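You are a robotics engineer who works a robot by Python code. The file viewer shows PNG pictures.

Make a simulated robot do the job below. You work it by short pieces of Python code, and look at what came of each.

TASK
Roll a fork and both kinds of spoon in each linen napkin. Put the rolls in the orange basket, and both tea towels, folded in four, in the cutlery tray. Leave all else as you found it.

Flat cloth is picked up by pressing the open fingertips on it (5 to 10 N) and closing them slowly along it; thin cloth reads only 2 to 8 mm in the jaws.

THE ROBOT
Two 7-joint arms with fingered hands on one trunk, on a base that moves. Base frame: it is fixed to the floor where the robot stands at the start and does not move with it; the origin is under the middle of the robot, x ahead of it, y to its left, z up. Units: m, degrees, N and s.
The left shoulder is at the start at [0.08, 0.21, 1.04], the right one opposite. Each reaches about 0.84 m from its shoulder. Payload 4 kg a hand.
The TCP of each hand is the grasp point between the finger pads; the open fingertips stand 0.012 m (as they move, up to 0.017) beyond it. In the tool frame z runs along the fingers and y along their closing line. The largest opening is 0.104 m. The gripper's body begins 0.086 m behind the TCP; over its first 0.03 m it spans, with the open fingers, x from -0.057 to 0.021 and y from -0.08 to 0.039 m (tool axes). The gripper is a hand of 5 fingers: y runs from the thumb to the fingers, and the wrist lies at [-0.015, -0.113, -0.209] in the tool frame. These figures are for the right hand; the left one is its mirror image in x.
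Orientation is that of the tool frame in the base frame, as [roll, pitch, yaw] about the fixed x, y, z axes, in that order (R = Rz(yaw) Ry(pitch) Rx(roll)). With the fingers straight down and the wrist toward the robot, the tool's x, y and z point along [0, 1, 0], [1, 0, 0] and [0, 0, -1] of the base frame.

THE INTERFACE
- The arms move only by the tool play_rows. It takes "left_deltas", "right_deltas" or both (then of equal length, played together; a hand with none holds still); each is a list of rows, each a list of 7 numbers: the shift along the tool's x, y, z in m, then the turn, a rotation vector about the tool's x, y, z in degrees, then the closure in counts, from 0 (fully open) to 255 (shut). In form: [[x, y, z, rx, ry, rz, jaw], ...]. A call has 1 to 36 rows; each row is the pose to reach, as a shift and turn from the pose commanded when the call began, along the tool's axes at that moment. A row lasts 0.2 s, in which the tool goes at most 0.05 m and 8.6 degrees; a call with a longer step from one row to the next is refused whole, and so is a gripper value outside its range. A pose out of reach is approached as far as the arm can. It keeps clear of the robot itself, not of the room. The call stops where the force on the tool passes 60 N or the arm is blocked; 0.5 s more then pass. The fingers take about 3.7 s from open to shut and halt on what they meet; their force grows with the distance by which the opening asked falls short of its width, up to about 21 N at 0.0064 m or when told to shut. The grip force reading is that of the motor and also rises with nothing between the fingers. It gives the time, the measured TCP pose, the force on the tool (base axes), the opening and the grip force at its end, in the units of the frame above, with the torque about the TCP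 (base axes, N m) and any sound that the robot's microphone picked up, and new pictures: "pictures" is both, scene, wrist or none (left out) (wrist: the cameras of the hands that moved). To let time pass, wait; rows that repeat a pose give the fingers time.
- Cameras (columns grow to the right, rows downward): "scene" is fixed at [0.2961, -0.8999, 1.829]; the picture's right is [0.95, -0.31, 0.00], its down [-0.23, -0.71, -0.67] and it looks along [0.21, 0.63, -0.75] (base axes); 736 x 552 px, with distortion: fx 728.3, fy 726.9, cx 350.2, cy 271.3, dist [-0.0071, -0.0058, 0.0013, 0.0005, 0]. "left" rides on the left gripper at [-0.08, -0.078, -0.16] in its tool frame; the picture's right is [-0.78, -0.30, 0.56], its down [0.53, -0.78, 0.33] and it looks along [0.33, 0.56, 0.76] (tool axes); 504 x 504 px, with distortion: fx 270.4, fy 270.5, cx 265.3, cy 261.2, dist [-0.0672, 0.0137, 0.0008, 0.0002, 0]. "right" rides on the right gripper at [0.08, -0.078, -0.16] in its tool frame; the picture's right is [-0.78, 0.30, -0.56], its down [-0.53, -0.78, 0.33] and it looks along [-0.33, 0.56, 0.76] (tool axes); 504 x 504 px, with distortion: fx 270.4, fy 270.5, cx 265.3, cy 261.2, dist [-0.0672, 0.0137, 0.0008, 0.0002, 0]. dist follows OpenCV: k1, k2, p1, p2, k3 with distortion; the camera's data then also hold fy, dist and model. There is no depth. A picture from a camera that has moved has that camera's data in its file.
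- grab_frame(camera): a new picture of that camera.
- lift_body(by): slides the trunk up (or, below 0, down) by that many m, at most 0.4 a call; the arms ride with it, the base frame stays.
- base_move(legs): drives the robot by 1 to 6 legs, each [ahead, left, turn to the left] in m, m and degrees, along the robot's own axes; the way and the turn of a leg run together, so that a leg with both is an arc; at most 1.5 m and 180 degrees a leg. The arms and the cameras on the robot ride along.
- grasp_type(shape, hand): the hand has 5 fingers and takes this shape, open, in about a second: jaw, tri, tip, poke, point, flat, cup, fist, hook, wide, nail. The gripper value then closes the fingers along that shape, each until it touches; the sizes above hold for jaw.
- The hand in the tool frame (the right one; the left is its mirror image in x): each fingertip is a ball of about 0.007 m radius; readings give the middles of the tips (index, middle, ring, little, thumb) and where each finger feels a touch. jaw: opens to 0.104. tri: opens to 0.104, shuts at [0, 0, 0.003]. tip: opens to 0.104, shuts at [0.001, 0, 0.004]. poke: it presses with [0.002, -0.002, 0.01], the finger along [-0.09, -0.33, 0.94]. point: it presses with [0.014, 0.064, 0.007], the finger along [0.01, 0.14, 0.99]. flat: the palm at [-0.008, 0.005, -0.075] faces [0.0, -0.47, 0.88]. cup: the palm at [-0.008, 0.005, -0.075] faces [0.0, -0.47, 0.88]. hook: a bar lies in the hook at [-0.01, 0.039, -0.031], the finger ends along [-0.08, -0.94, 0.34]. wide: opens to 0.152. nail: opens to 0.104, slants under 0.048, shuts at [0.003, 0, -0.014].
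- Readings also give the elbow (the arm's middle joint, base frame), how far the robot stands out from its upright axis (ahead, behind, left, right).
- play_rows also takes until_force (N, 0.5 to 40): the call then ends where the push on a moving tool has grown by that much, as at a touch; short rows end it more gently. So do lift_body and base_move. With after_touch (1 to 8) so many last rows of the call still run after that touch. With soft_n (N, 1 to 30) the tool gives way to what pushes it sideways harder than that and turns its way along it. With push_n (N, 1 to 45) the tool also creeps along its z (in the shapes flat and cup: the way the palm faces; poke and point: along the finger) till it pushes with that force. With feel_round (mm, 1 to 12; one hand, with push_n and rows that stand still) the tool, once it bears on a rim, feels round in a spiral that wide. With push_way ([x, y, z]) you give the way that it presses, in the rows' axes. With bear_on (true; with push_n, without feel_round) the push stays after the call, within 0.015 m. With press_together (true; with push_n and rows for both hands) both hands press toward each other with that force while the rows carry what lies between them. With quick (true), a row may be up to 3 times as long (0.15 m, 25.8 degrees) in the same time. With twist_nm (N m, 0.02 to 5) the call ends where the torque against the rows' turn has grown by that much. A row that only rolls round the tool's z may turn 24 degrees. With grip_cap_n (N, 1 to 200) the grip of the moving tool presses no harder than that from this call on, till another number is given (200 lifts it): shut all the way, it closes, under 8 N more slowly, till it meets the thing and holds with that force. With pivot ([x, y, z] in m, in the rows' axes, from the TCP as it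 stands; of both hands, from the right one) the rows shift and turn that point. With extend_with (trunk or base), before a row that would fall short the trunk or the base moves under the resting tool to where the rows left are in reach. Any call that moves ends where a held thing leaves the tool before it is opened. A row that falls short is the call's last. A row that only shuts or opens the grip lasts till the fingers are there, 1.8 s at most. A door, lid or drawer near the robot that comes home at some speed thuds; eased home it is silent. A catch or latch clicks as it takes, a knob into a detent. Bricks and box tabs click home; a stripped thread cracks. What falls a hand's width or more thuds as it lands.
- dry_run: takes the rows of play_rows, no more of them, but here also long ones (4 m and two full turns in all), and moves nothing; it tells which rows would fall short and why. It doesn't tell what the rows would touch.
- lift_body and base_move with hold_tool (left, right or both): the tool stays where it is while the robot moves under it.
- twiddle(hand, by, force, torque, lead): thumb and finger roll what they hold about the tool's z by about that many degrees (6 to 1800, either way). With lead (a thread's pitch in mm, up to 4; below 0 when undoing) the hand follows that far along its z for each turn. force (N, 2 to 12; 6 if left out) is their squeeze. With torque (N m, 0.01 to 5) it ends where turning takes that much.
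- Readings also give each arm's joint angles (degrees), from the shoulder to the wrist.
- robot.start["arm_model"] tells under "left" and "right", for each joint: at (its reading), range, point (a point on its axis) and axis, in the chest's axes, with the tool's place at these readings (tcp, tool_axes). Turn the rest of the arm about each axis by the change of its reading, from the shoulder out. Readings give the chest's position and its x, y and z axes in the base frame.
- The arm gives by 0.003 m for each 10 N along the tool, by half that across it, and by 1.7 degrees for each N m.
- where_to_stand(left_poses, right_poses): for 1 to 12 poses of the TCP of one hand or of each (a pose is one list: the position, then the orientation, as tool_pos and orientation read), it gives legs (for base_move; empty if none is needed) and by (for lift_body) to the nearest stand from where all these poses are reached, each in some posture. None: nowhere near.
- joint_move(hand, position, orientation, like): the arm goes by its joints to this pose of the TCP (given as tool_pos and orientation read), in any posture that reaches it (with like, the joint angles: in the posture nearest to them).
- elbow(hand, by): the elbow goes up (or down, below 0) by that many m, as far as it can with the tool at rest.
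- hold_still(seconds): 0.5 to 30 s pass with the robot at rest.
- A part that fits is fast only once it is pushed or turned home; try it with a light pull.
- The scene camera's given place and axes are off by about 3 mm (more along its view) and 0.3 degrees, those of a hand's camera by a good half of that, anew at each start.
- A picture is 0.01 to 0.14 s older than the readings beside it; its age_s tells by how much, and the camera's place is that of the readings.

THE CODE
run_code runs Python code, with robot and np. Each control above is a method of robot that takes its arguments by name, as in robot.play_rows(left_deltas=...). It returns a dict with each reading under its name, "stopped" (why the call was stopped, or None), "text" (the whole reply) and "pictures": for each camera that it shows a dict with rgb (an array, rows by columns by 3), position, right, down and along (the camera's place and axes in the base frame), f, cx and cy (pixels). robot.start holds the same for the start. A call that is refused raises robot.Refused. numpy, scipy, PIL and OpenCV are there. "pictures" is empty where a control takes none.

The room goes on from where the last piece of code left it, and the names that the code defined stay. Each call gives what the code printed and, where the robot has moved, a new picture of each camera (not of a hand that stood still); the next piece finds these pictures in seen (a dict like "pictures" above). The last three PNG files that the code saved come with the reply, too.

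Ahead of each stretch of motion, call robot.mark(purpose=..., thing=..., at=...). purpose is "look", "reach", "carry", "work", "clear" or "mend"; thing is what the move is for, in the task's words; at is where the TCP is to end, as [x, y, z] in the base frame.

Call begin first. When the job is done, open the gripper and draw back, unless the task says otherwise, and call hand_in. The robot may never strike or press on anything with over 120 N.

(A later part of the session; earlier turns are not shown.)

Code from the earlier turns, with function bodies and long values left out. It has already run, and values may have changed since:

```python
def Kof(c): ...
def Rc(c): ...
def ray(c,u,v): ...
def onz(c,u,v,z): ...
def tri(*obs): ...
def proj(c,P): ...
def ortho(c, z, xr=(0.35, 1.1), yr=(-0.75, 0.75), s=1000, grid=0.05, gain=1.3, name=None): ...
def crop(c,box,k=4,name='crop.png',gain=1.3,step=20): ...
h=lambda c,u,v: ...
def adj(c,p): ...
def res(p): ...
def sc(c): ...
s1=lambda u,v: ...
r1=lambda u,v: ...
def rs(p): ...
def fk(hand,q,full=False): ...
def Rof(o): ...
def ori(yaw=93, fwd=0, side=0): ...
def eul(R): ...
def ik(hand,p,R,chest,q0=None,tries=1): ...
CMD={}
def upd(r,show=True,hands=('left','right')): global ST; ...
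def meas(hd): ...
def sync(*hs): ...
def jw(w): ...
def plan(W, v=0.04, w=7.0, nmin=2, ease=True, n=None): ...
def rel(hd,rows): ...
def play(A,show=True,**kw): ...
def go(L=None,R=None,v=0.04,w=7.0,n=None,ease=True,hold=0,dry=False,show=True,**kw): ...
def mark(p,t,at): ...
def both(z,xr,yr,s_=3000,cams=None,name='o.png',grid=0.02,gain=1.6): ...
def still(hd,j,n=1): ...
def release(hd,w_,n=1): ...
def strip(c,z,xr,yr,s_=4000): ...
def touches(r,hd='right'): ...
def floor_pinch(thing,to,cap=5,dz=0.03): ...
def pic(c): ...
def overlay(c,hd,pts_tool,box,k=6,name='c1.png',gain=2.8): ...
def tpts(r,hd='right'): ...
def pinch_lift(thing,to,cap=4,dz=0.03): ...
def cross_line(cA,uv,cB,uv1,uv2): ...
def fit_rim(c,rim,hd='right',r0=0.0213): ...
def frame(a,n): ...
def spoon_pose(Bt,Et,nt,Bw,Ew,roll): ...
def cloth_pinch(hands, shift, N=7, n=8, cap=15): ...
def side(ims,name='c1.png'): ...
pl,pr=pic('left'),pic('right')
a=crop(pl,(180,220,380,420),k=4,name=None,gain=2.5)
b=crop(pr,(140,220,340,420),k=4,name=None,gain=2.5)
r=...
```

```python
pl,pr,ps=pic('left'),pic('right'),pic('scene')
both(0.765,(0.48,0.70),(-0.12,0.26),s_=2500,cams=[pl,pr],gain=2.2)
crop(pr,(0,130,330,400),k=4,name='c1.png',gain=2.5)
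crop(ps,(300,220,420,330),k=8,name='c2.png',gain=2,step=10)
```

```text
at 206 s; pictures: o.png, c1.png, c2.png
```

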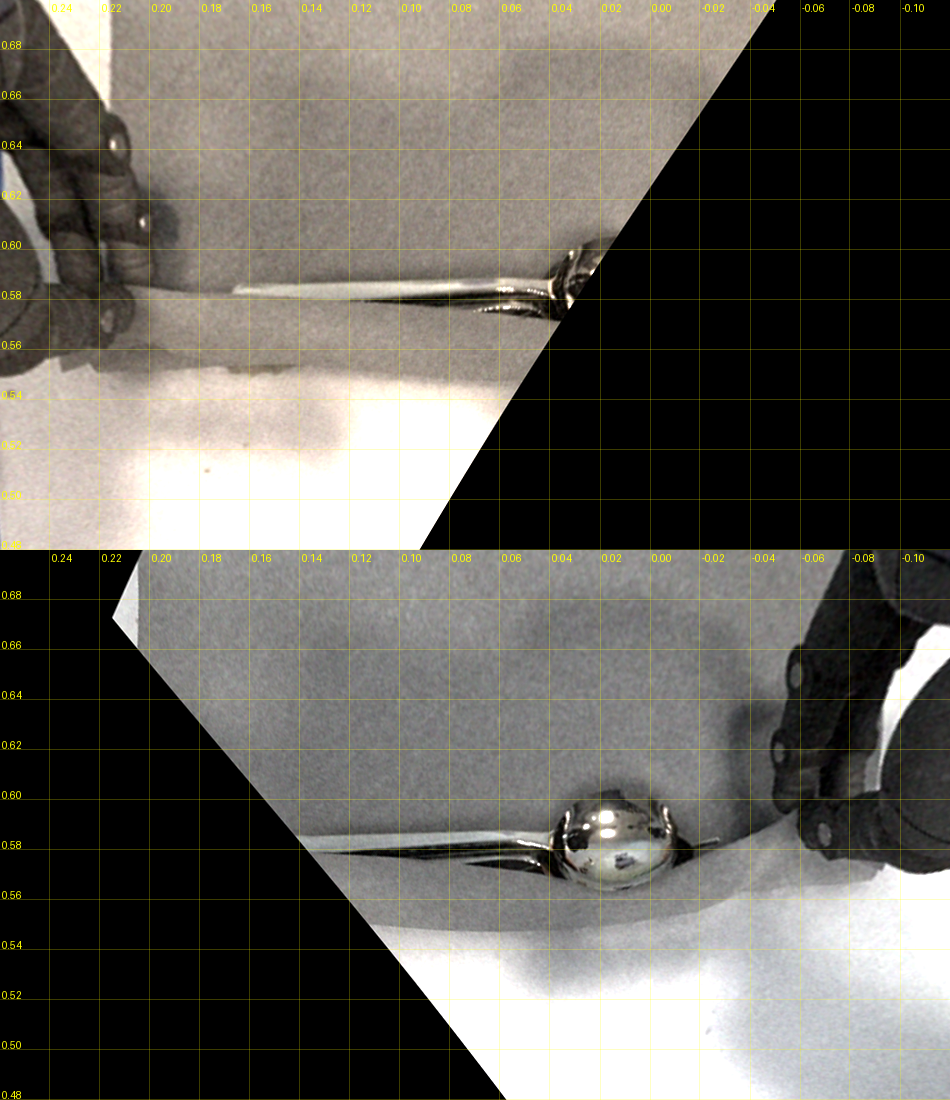

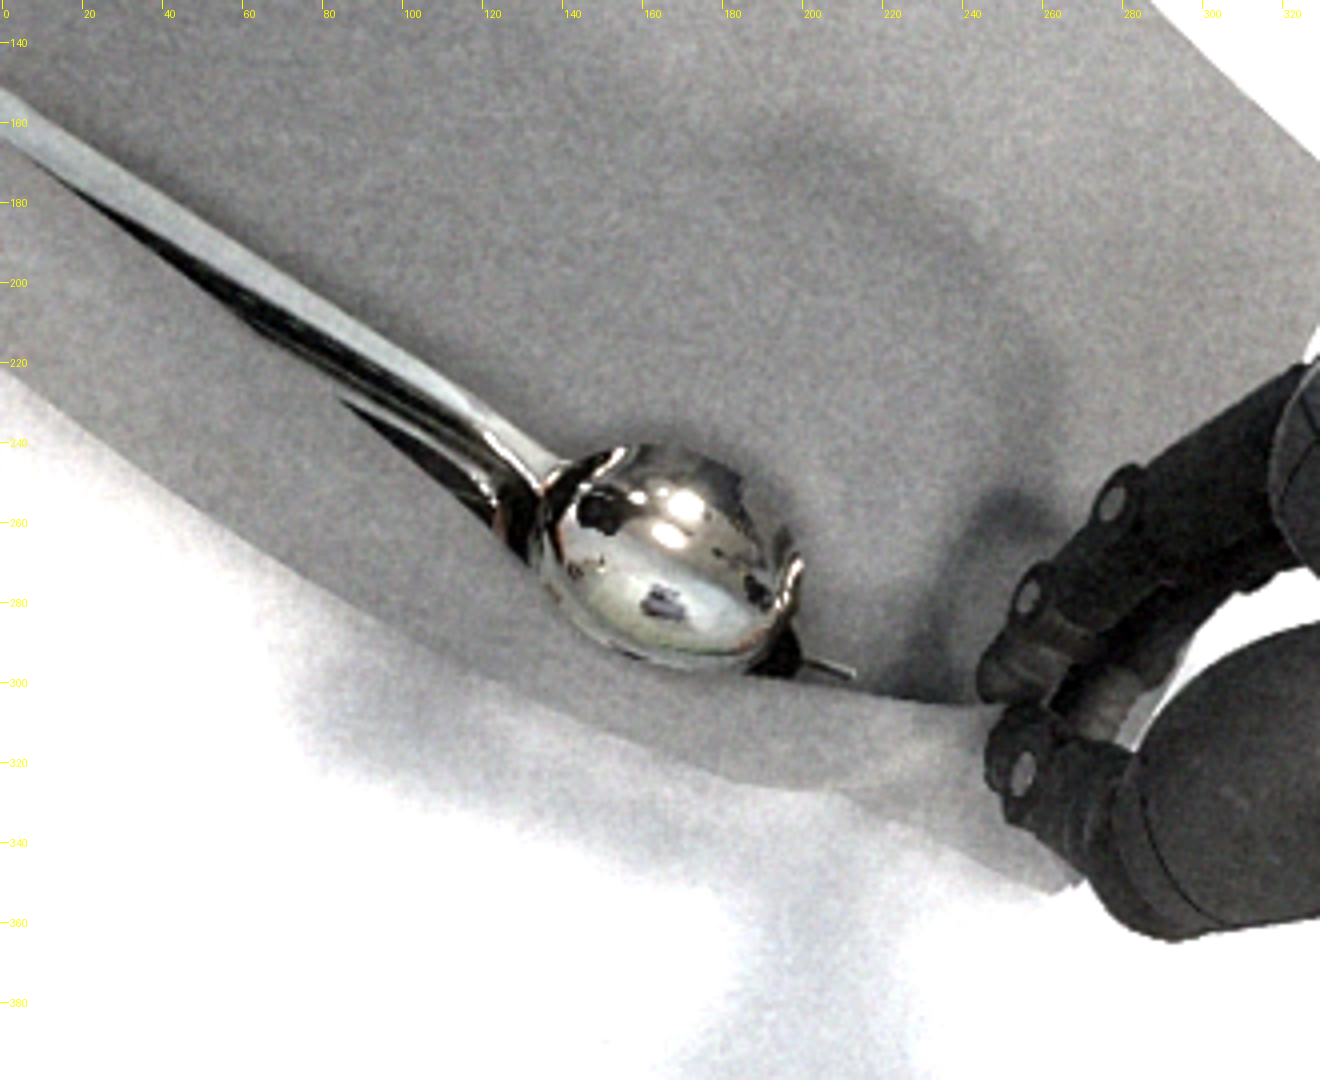

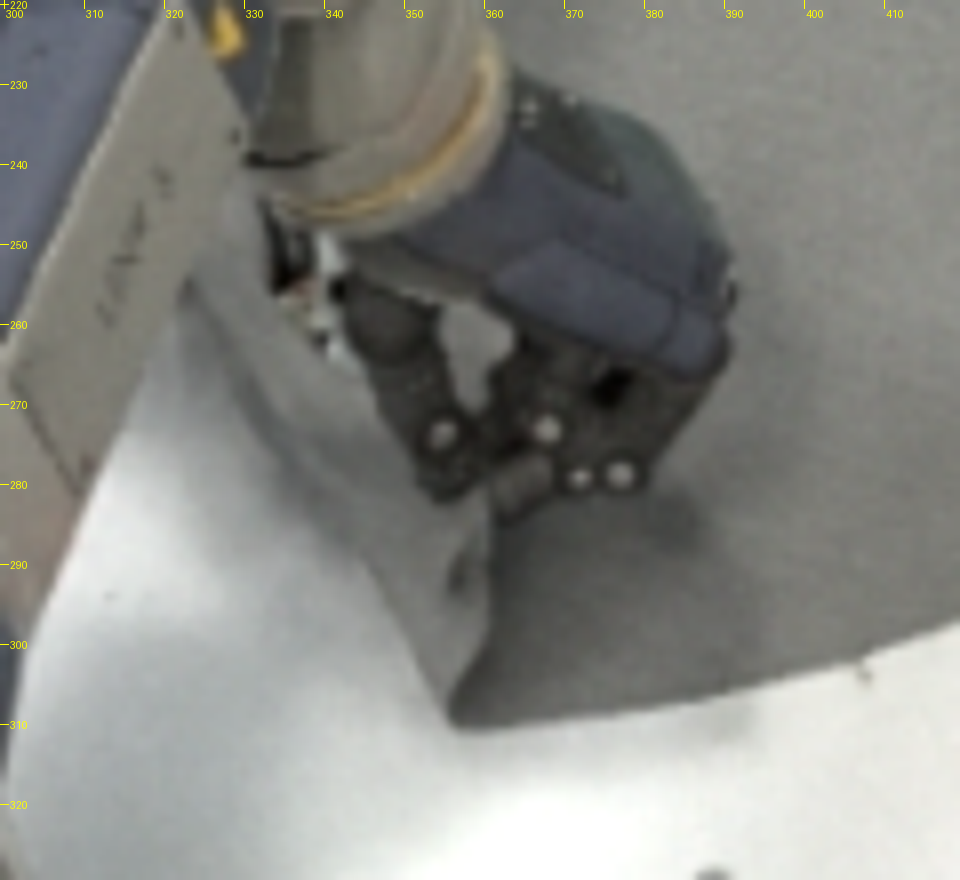

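```python
r=go(L=[((0.60,0.203,0.803),ori(93,-18),255),((0.622,0.205,0.797),ori(93,-22),255)],
     R=[((0.612,-0.055,0.802),ori(93,-18),255),((0.634,-0.055,0.797),ori(93,-22),255)],v=0.007,hold=1)
pl,pr,ps=pic('left'),pic('right'),pic('scene')
both(0.765,(0.50,0.72),(-0.12,0.26),s_=2500,cams=[pl,pr],gain=2.2)
crop(ps,(300,220,420,330),k=8,name='c2.png',gain=2,step=10)
```

```text
t 210.5 stopped: None
  left [0.6221, 0.2049, 0.797] [-158.3, -0.1, 93.0] F [-0.8, -2.3, 0.4] w 0.0077 gf 15.0 q [30.6, 65.4, -80.6, 76.2, 52.7, -81.9, 46.4] el [0.383, 0.435, 1.013]
  right [0.6335, -0.056, 0.7927] [-158.3, 0.0, 93.0] F [-2.7, 0.9, 0.2] w 0.0035 gf 15.2 q [28.5, 69.3, -85.0, 72.3, 58.5, -76.5, 41.6] el [0.397, -0.292, 1.033]
  > left joints allow a turn about the tool's z of: [100.0, -100.0]
  > right joints allow a turn about the tool's z of: [90.0, -90.0]
at 210 s; pictures: scene, right, left, o.png, c2.png
```

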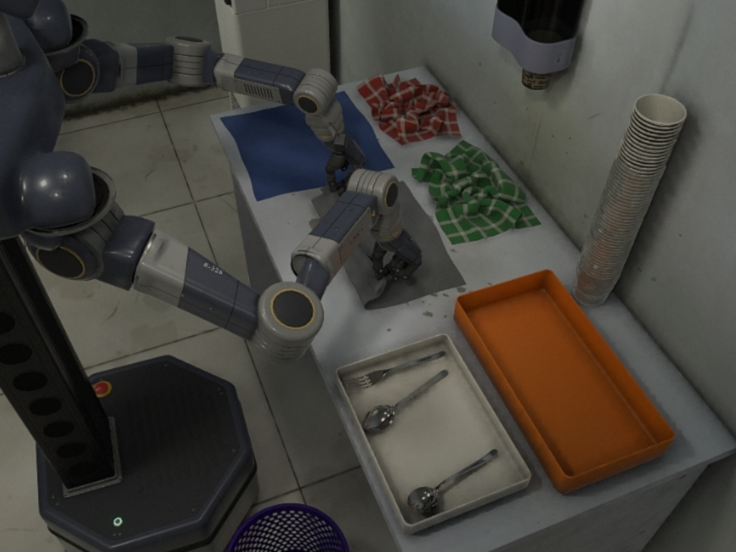

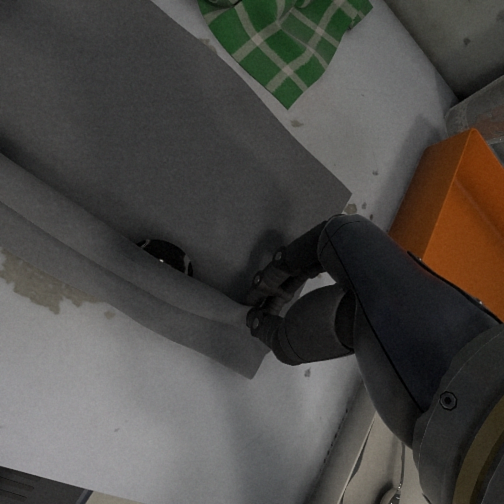

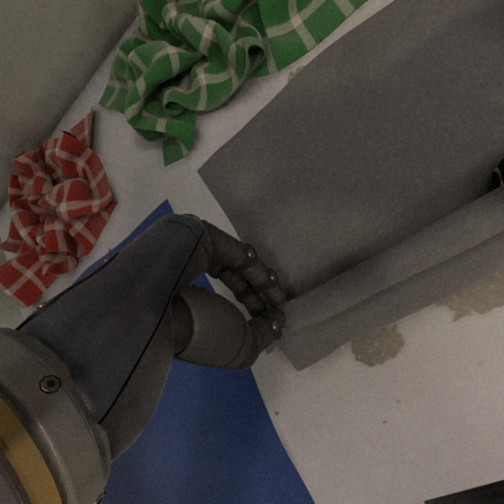

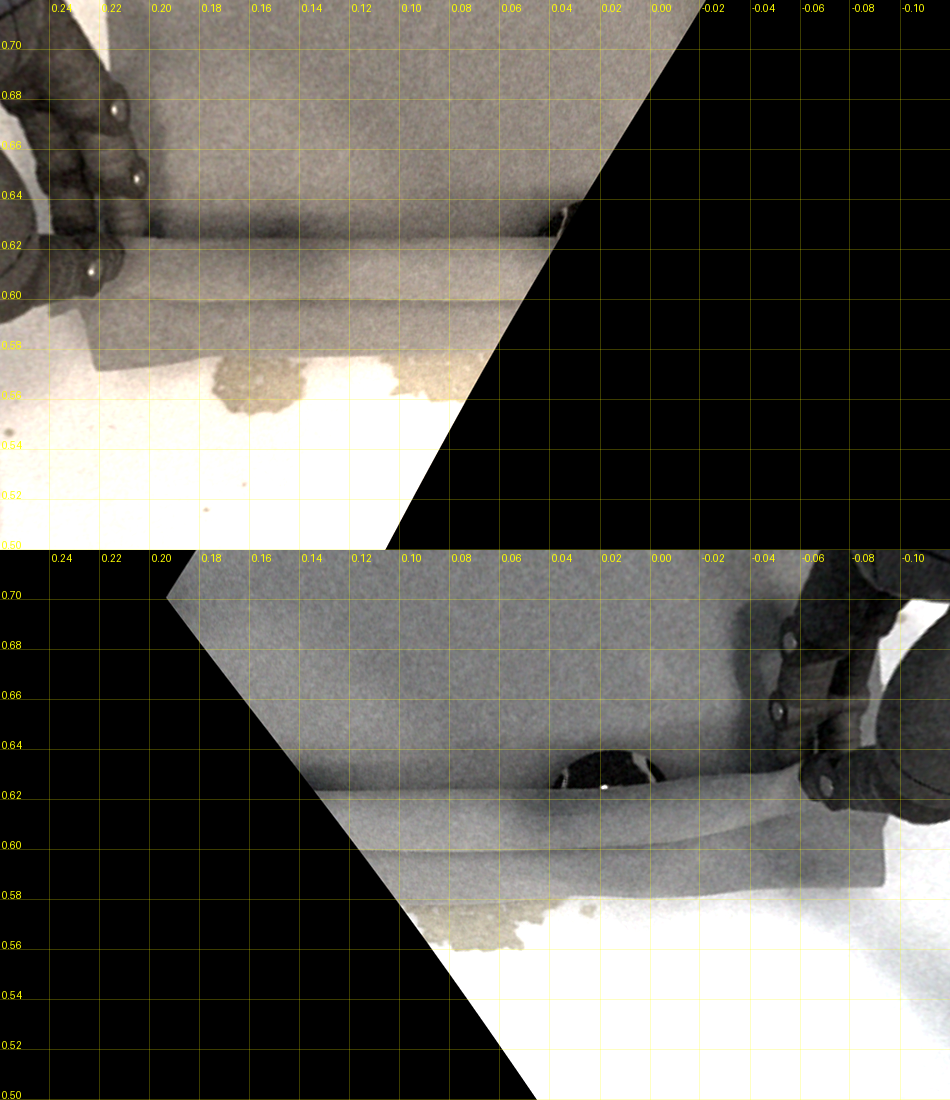

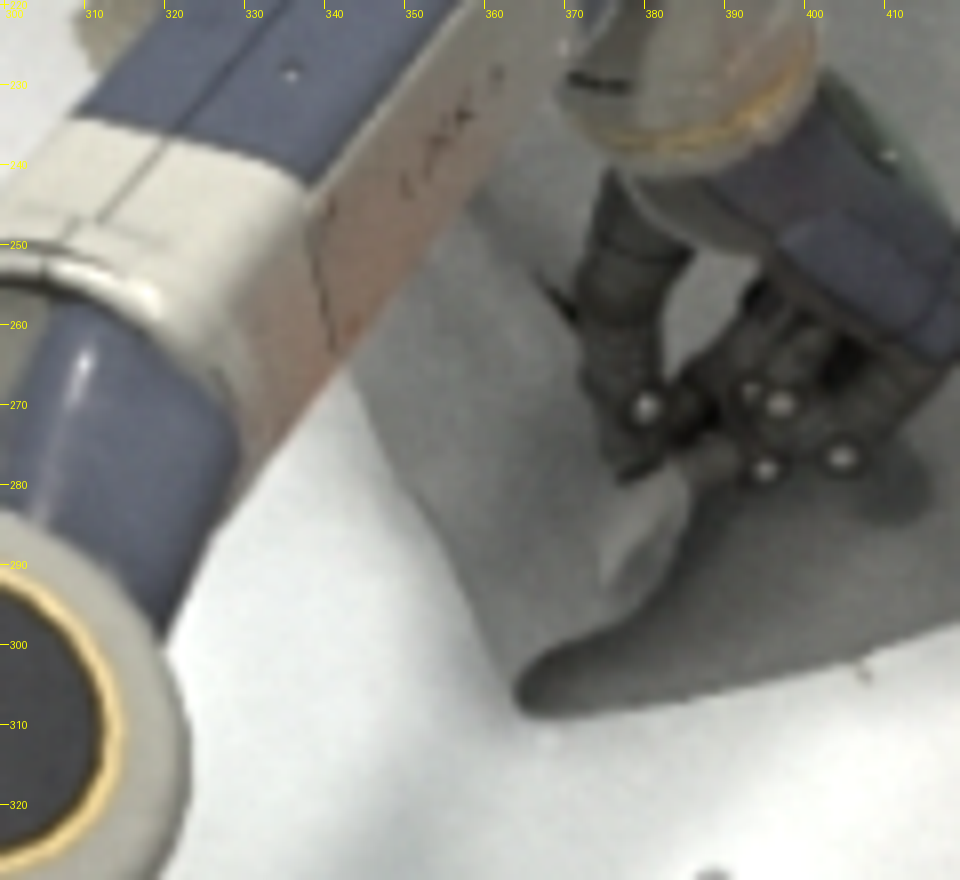

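```python
mark('work','linen napkin',[0.668,-0.054,0.772])
r=go(L=[((0.645,0.205,0.792),ori(93,-24),255),((0.658,0.204,0.774),ori(93,-25),255)],
     R=[((0.655,-0.054,0.794),ori(93,-24),255),((0.669,-0.053,0.777),ori(93,-25),255)],v=0.008,hold=1)
pl,pr,ps=pic('left'),pic('right'),pic('scene')
both(0.765,(0.54,0.76),(-0.12,0.26),s_=2500,cams=[pl,pr],gain=2.2)
crop(ps,(320,220,440,330),k=8,name='c2.png',gain=2,step=10)
```

```text
t 212.4 stopped: None
  left [0.6584, 0.2038, 0.7738] [-155.1, 0.0, 92.9] F [-1.4, -1.0, 0.8] w 0.0077 gf 14.7 q [22.9, 66.7, -78.8, 59.8, 56.7, -77.8, 38.9] el [0.404, 0.405, 1.018]
  right [0.6688, -0.0541, 0.7726] [-155.2, 0.0, 93.0] F [-1.0, 0.2, 1.4] w 0.0035 gf 15.0 q [20.4, 69.4, -82.1, 55.7, 61.8, -74.3, 33.2] el [0.416, -0.257, 1.032]
  > left joints allow a turn about the tool's z of: [70.0, -70.0]
  > right joints allow a turn about the tool's z of: [70.0, -60.0]
at 212 s; pictures: scene, right, left, o.png, c2.png
```

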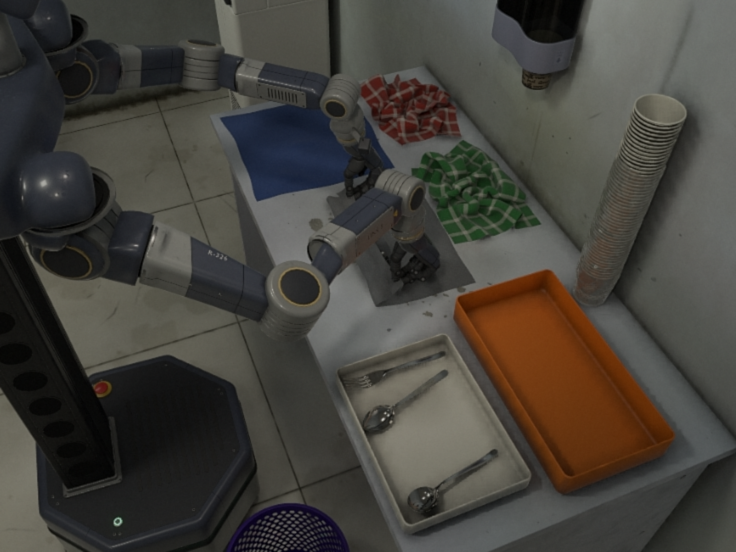

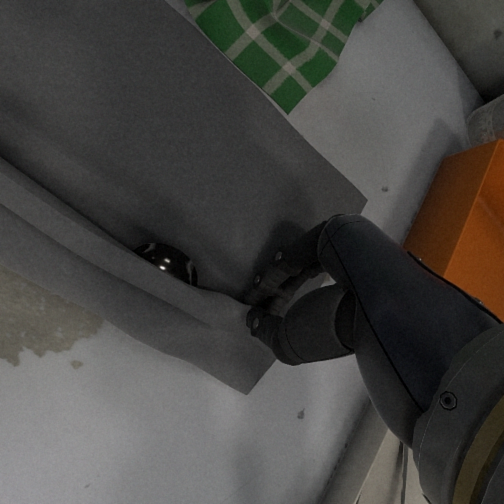

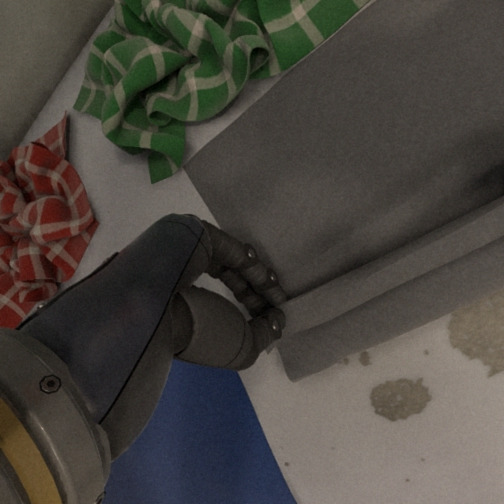

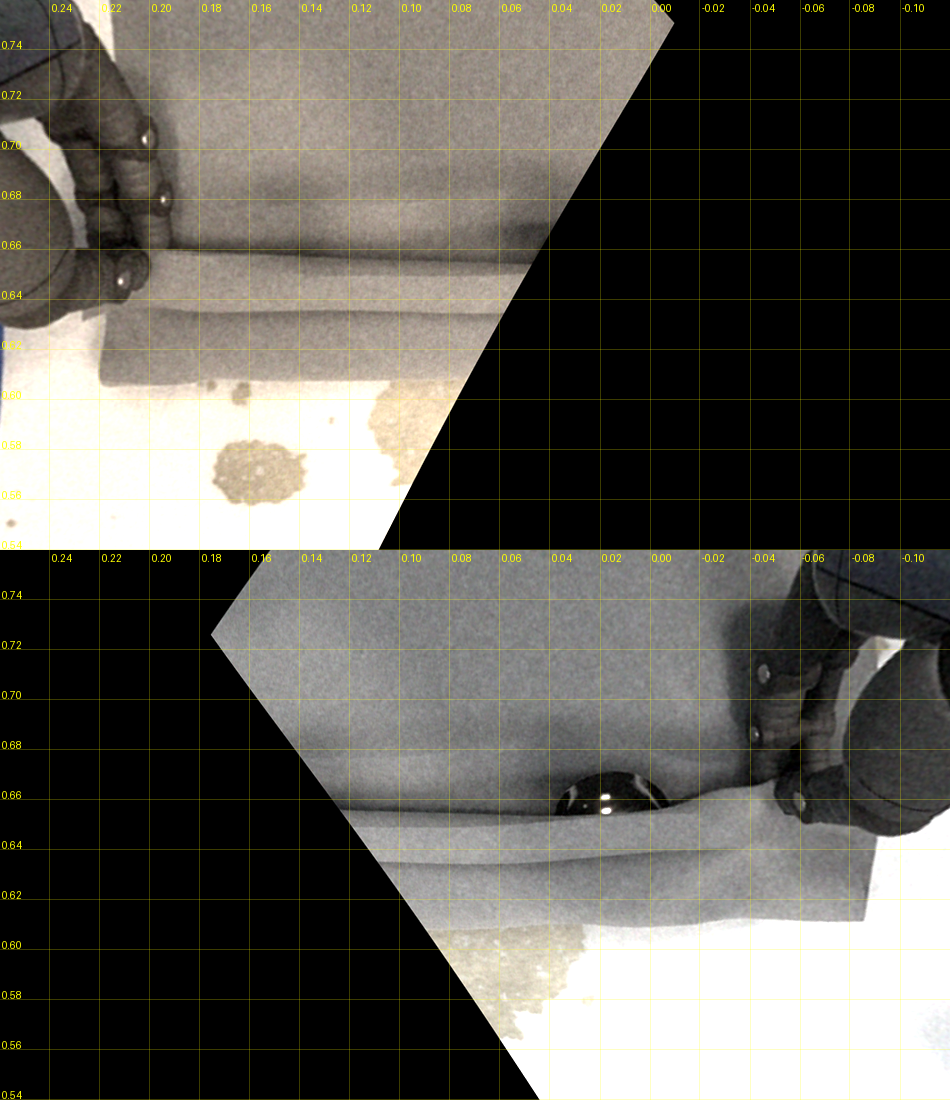

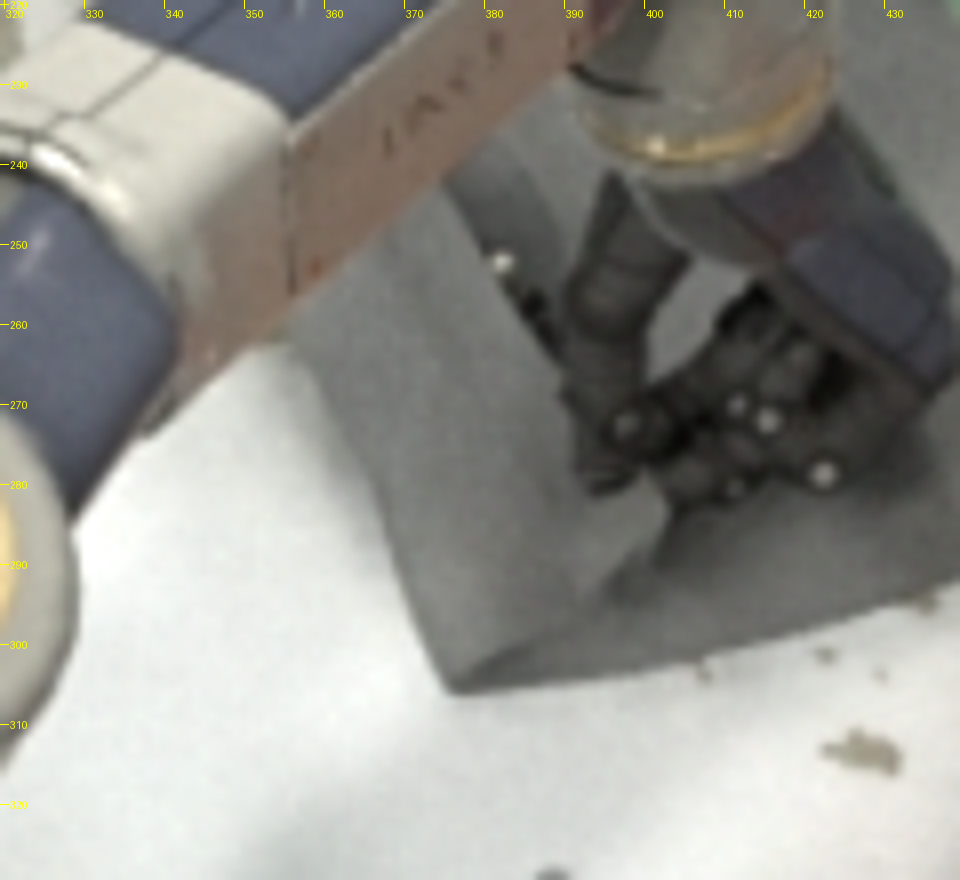

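```python
mark('clear','linen napkin',[0.70,-0.054,0.83])
pL,pR=CMD['left'][0],CMD['right'][0]
r=go(L=[(pL+[0.008,0,0.002],None,jw(0.018))],R=[(pR+[0.008,0,0.002],None,jw(0.018))],n=3,ease=False,hold=2,show=False);print(r['stopped'])
mark('reach','linen napkin',[0.79,-0.054,0.77])
r=go(L=[(pL+[0.015,0,0.03],ori(93,-20),jw(0.03)),((0.72,0.198,0.83),ori(93,0),jw(0.04))],R=[(pR+[0.015,0,0.03],ori(93,-20),jw(0.03)),((0.73,-0.054,0.83),ori(93,0),jw(0.04))],v=0.025,hold=1)
pl,pr,ps=pic('left'),pic('right'),pic('scene')
both(0.752,(0.57,0.89),(-0.12,0.28),s_=2000,cams=[pl,pr],gain=2.2)
```

```text
None
t 215.8 stopped: None
  left [0.7198, 0.1976, 0.8302] [-179.8, -0.1, 93.0] F [-0.6, -0.5, 0.0] w 0.04 gf 0.1 q [27.4, 68.3, -81.3, 72.6, 38.5, -66.6, 51.8] el [0.397, 0.425, 1.027]
  right [0.7294, -0.0549, 0.8263] [-179.9, 0.1, 92.9] F [-1.3, -0.6, 0.9] w 0.0396 gf 0.1 q [27.6, 70.6, -84.2, 69.8, 44.1, -60.6, 45.8] el [0.402, -0.289, 1.039]
  > left joints allow a turn about the tool's z of: [100.0, -90.0]
  > right joints allow a turn about the tool's z of: [90.0, -90.0]
at 216 s; pictures: scene, right, left, o.png
```

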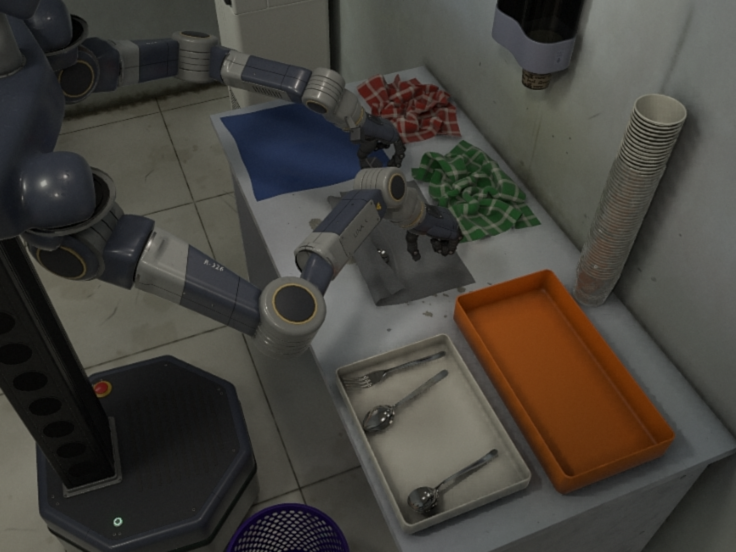

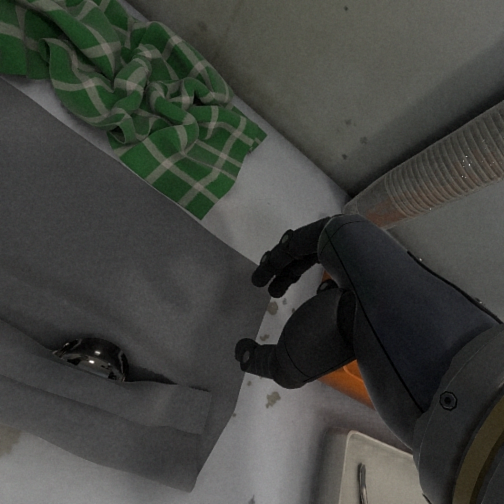

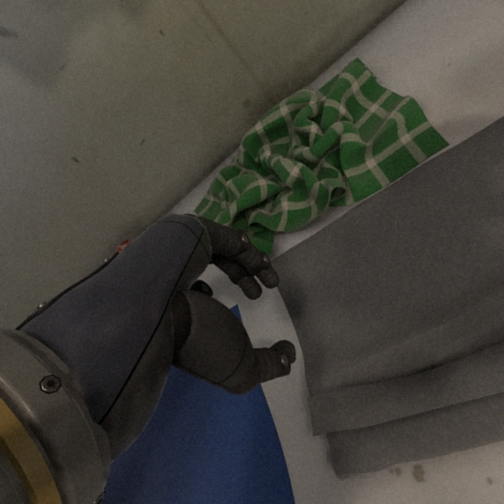

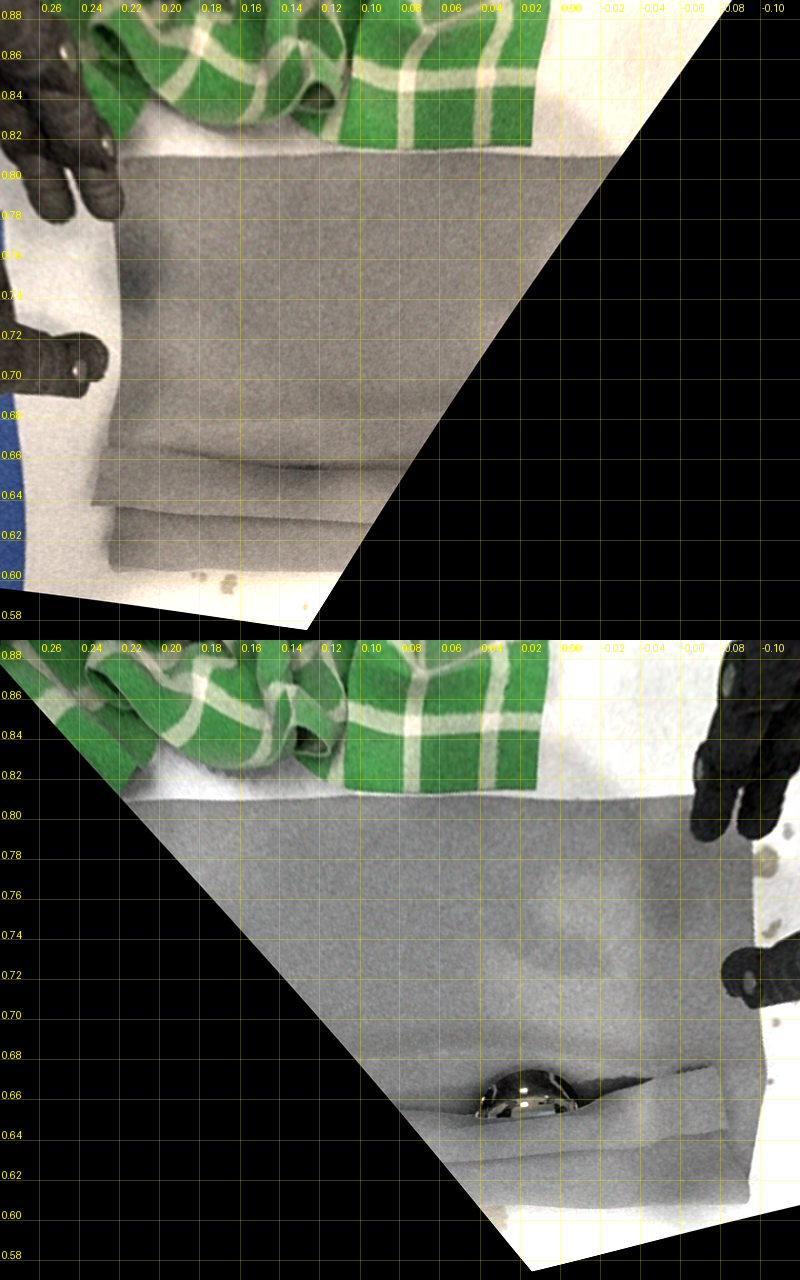

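```python
mark('reach','linen napkin',[0.641,0.015,0.766])
WL=[((0.65,0.175,0.82),ori(92,0,-10),jw(0.07)),((0.634,0.165,0.79),ori(91,1,-13),jw(0.076))]
WR=[((0.66,0.0,0.82),ori(92,0,10),jw(0.08)),((0.641,0.015,0.79),ori(91,1,13),jw(0.086))]
go(L=WL,R=WR,dry=True)
sync()
r=go(L=WL,R=WR,v=0.025,hold=2)
print(r['left_fingertips'],r['right_fingertips'])
pl,pr,ps=pic('left'),pic('right'),pic('scene')
both(0.755,(0.55,0.75),(-0.12,0.28),s_=2500,cams=[pl,pr],gain=2.2)
```

```text
8 rows; every row is in reach
left fingertips at the last pose, as now bent (base frame): [[0.66, 0.157, 0.788], [0.661, 0.173, 0.784], [0.625, 0.202, 0.838], [0.624, 0.214, 0.842], [0.607, 0.164, 0.787]]
right fingertips at the last pose, as now bent (base frame): [[0.668, 0.023, 0.784], [0.668, 0.007, 0.781], [0.634, -0.023, 0.835], [0.632, -0.035, 0.838], [0.613, 0.014, 0.783]]
t 218.1 stopped: None
  left [0.6344, 0.1658, 0.7896] [178.7, 13.0, 90.8] F [0.1, -0.7, 1.0] w 0.0733 gf 0.0 q [42.6, 54.3, -88.6, 92.1, 30.1, -59.3, 59.8] el [0.325, 0.459, 0.965]
  right [0.641, 0.0147, 0.7895] [178.9, -13.1, 91.2] F [-0.3, 0.4, 0.3] w 0.0862 gf 0.0 q [34.7, 57.5, -89.1, 88.4, 30.8, -58.6, 64.6] el [0.357, -0.301, 0.979]
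  > left_mean force: [0.09, -0.68, 0.96]
  > right_mean force: [-0.6, -0.04, 0.77]
  > left joints allow a turn about the tool's z of: [160.0, -160.0]
  > right joints allow a turn about the tool's z of: [140.0, -40.0]
[[-0.0096, 0.0446, 0.0035], [0.0096, 0.045, 0.0039], [0.0246, -0.007, -0.0551], [0.0357, -0.0079, -0.0624], [0.0001, -0.0457, 0.0029]] [[0.009, 0.0501, 0.0036], [-0.0082, 0.0495, 0.0043], [-0.0239, -0.0071, -0.0552], [-0.0351, -0.0091, -0.0622], [-0.0003, -0.0512, 0.0031]]
at 218 s; pictures: scene, right, left, o.png
```

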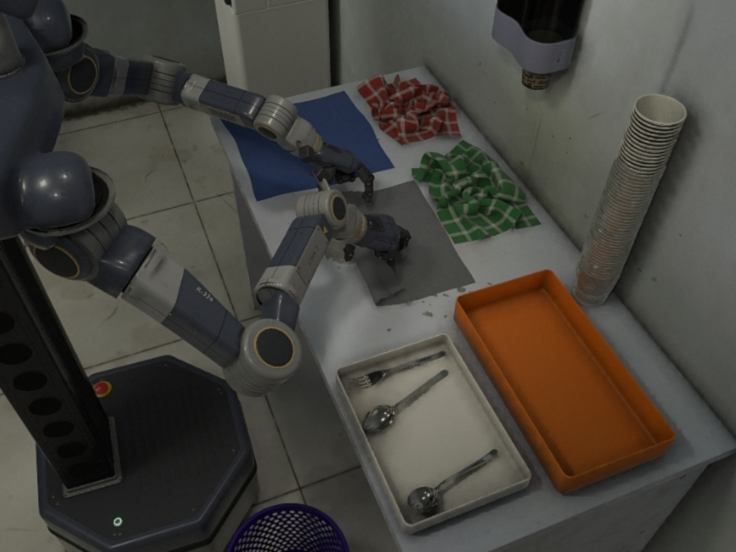

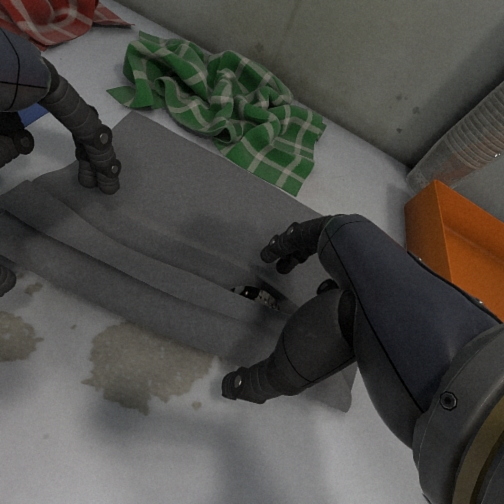

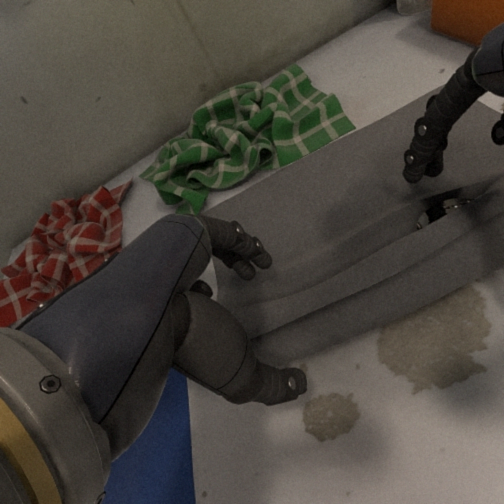

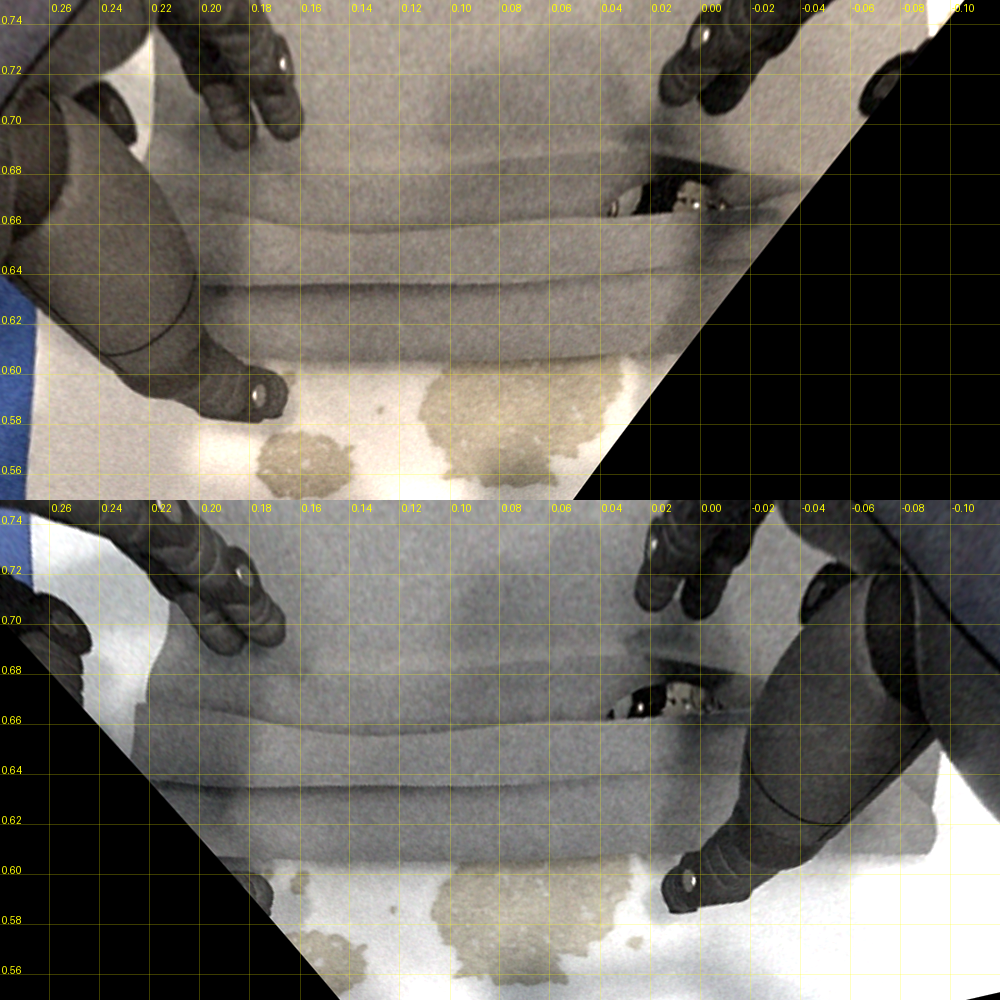

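```python
mark('work','linen napkin',[0.66,0.015,0.766])
r=go(L=[((0.634,0.165,0.7665),None,None)],R=[((0.640,0.015,0.7665),None,None)],v=0.01,hold=1)
r=go(L=[((0.657,0.165,0.7655),None,jw(0.018))],R=[((0.658,0.015,0.7655),None,jw(0.04))],n=12,ease=False,hold=2,grip_cap_n=6)
print(r['left_fingertips'],r['right_fingertips'])
pl,pr,ps=pic('left'),pic('right'),pic('scene')
both(0.76,(0.57,0.77),(-0.12,0.28),s_=2500,cams=[pl,pr],gain=2.2)
crop(ps,(320,200,450,330),k=7,name='c2.png',gain=2,step=10)
```

```text
t 219.5 stopped: None
  left [0.6346, 0.1655, 0.7659] [178.7, 13.0, 90.8] F [-0.6, 1.1, 1.4] w 0.0735 gf 0.0 q [42.8, 51.6, -90.0, 89.5, 27.5, -56.2, 59.4] el [0.318, 0.454, 0.954]
  right [0.6401, 0.0145, 0.7666] [178.9, -13.1, 91.2] F [0.4, 0.9, 1.1] w 0.0862 gf 0.0 q [34.8, 55.6, -91.3, 86.1, 28.6, -55.5, 65.4] el [0.353, -0.298, 0.972]
  > left joints allow a turn about the tool's z of: [30.0, -150.0]
  > right joints allow a turn about the tool's z of: [130.0, -30.0]
t 222.8 stopped: None
  left [0.6576, 0.1654, 0.7654] [178.6, 13.0, 90.8] F [0.2, 0.1, 0.9] w 0.0154 gf 2.9 q [39.2, 53.1, -87.3, 84.1, 30.1, -54.3, 57.4] el [0.332, 0.446, 0.96]
  right [0.6582, 0.0148, 0.7651] [178.9, -13.1, 91.2] F [-1.1, -0.5, 0.3] w 0.0359 gf 2.7 q [32.4, 56.6, -89.5, 81.7, 30.8, -53.7, 63.4] el [0.361, -0.291, 0.975]
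  > left_mean force: [0.01, 0.17, 0.56]
  > right_mean force: [-1.05, -0.26, 0.44]
  > right_touch: [[0.0083, 0.0249, -0.0057], -, -, -, [-0.002, -0.0204, -0.0005]]
  > left joints allow a turn about the tool's z of: [30.0, -130.0]
  > right joints allow a turn about the tool's z of: [120.0, -30.0]
[[-0.0084, 0.0115, 0.0029], [0.0089, 0.0127, 0.0027], [0.024, -0.0074, -0.062], [0.0359, -0.0077, -0.0674], [-0.0006, -0.0123, 0.0027]] [[0.0084, 0.0246, 0.0032], [-0.0091, 0.0217, 0.0028], [-0.0259, -0.0068, -0.0604], [-0.0362, -0.0081, -0.0649], [0.0005, -0.0267, 0.0025]]
at 223 s; pictures: scene, right, left, o.png, c2.png
```

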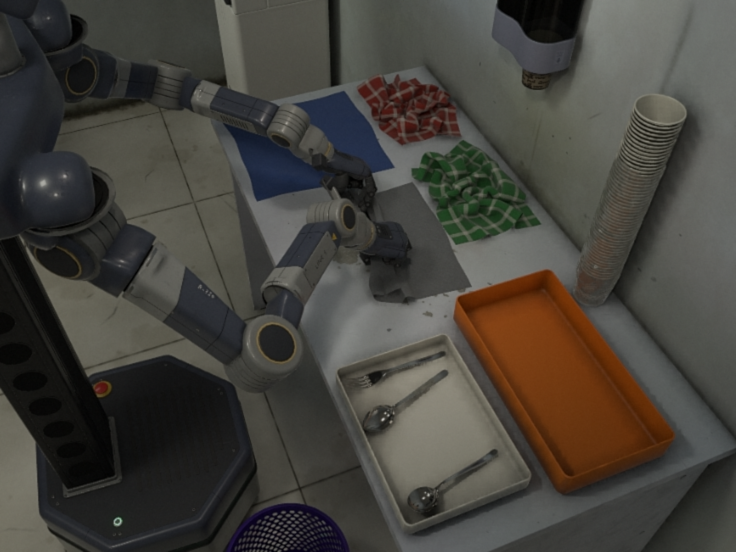

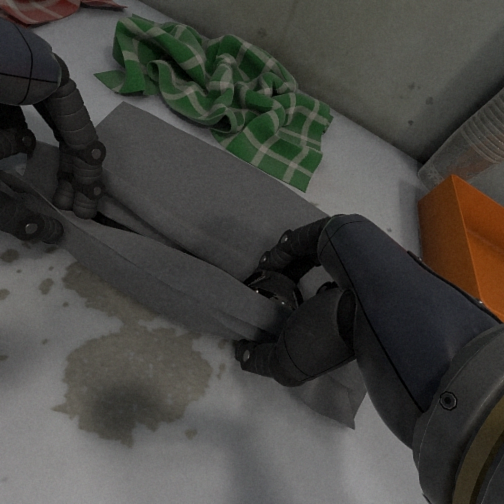

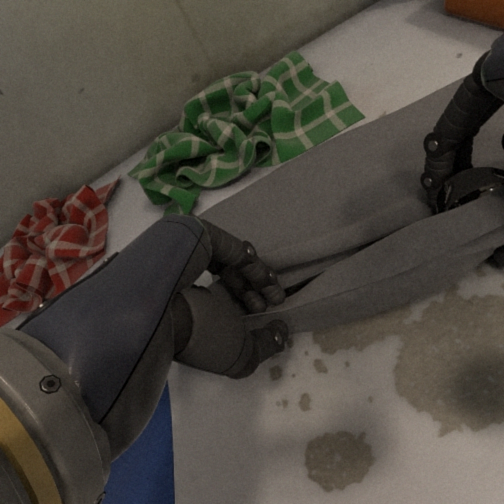

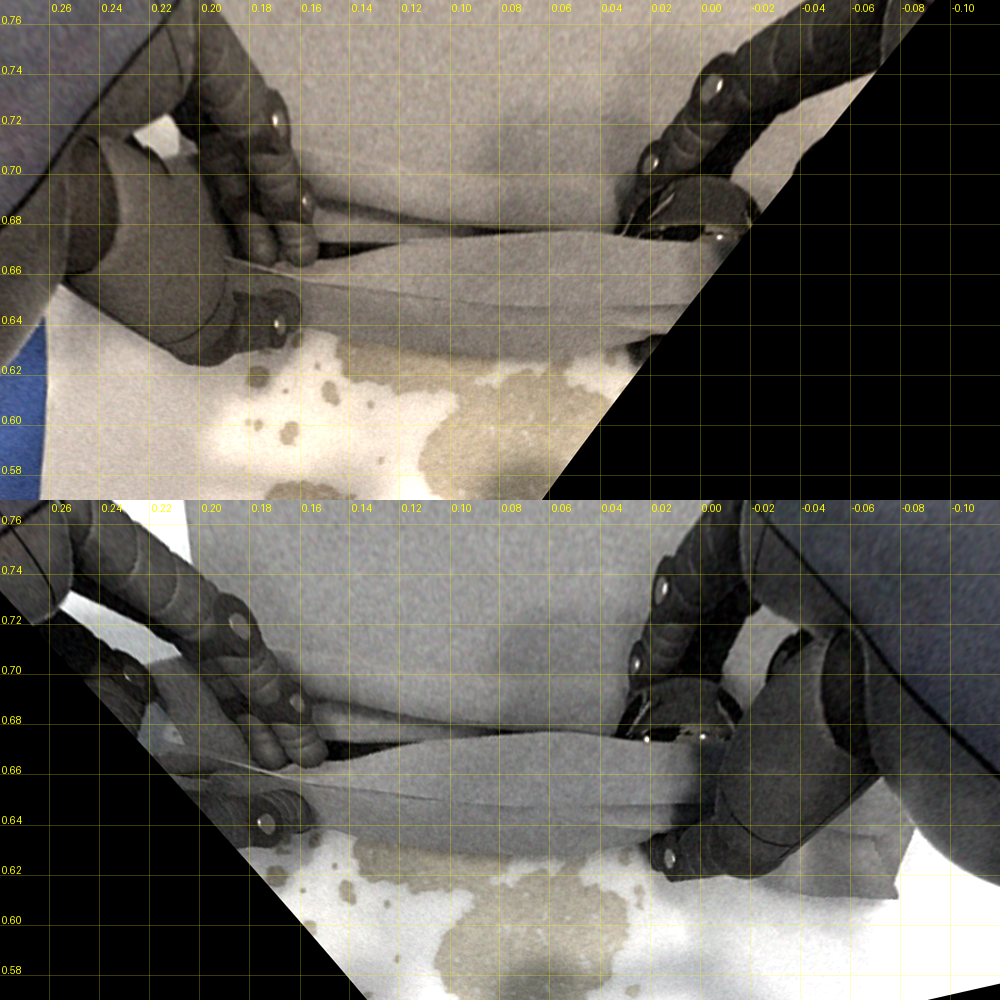

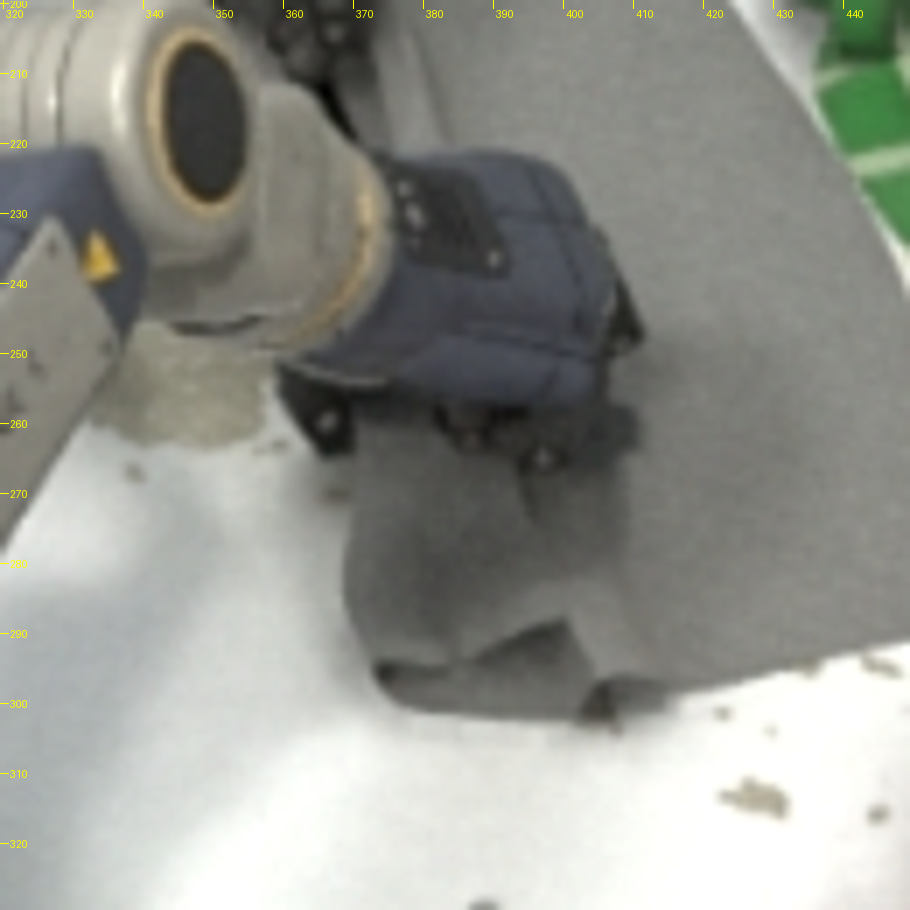

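```python
mark('clear','linen napkin',[0.70,-0.02,0.82])
r=go(L=[((0.662,0.165,0.7675),None,jw(0.04))],R=[((0.666,0.015,0.7675),None,jw(0.068))],n=5,ease=False,hold=1,show=False);print(r['stopped'])
mark('reach','linen napkin',[0.775,-0.045,0.765])
WL=[((0.664,0.168,0.805),ori(92,1,-10),None),((0.72,0.18,0.81),ori(93,1,-3),None),((0.765,0.183,0.795),ori(93,0,0),jw(0.04))]
WR=[((0.668,0.012,0.805),ori(92,1,10),None),((0.72,-0.03,0.81),ori(93,1,3),jw(0.05)),((0.77,-0.045,0.795),ori(93,0,0),jw(0.04))]
r=go(L=WL,R=WR,v=0.025,hold=1)
pl,pr,ps=pic('left'),pic('right'),pic('scene')
both(0.752,(0.57,0.89),(-0.12,0.28),s_=2000,cams=[pl,pr],gain=2.2)
crop(ps,(310,180,490,330),k=6,name='c2.png',gain=2,step=10)
```

```text
None
t 226.7 stopped: None
  left [0.766, 0.1832, 0.7946] [179.6, 0.0, 92.8] F [-0.3, 0.6, 0.1] w 0.0387 gf 0.0 q [18.1, 68.1, -81.0, 55.2, 39.7, -56.9, 48.5] el [0.417, 0.385, 1.026]
  right [0.7701, -0.0454, 0.795] [179.8, -0.1, 92.9] F [-1.3, -0.4, -0.4] w 0.04 gf 0.0 q [19.4, 69.6, -83.2, 54.1, 45.9, -52.8, 41.1] el [0.418, -0.252, 1.033]
  > left joints allow a turn about the tool's z of: [70.0, -60.0]
  > right joints allow a turn about the tool's z of: [70.0, -60.0]
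at 227 s; pictures: scene, right, left, o.png, c2.png
```

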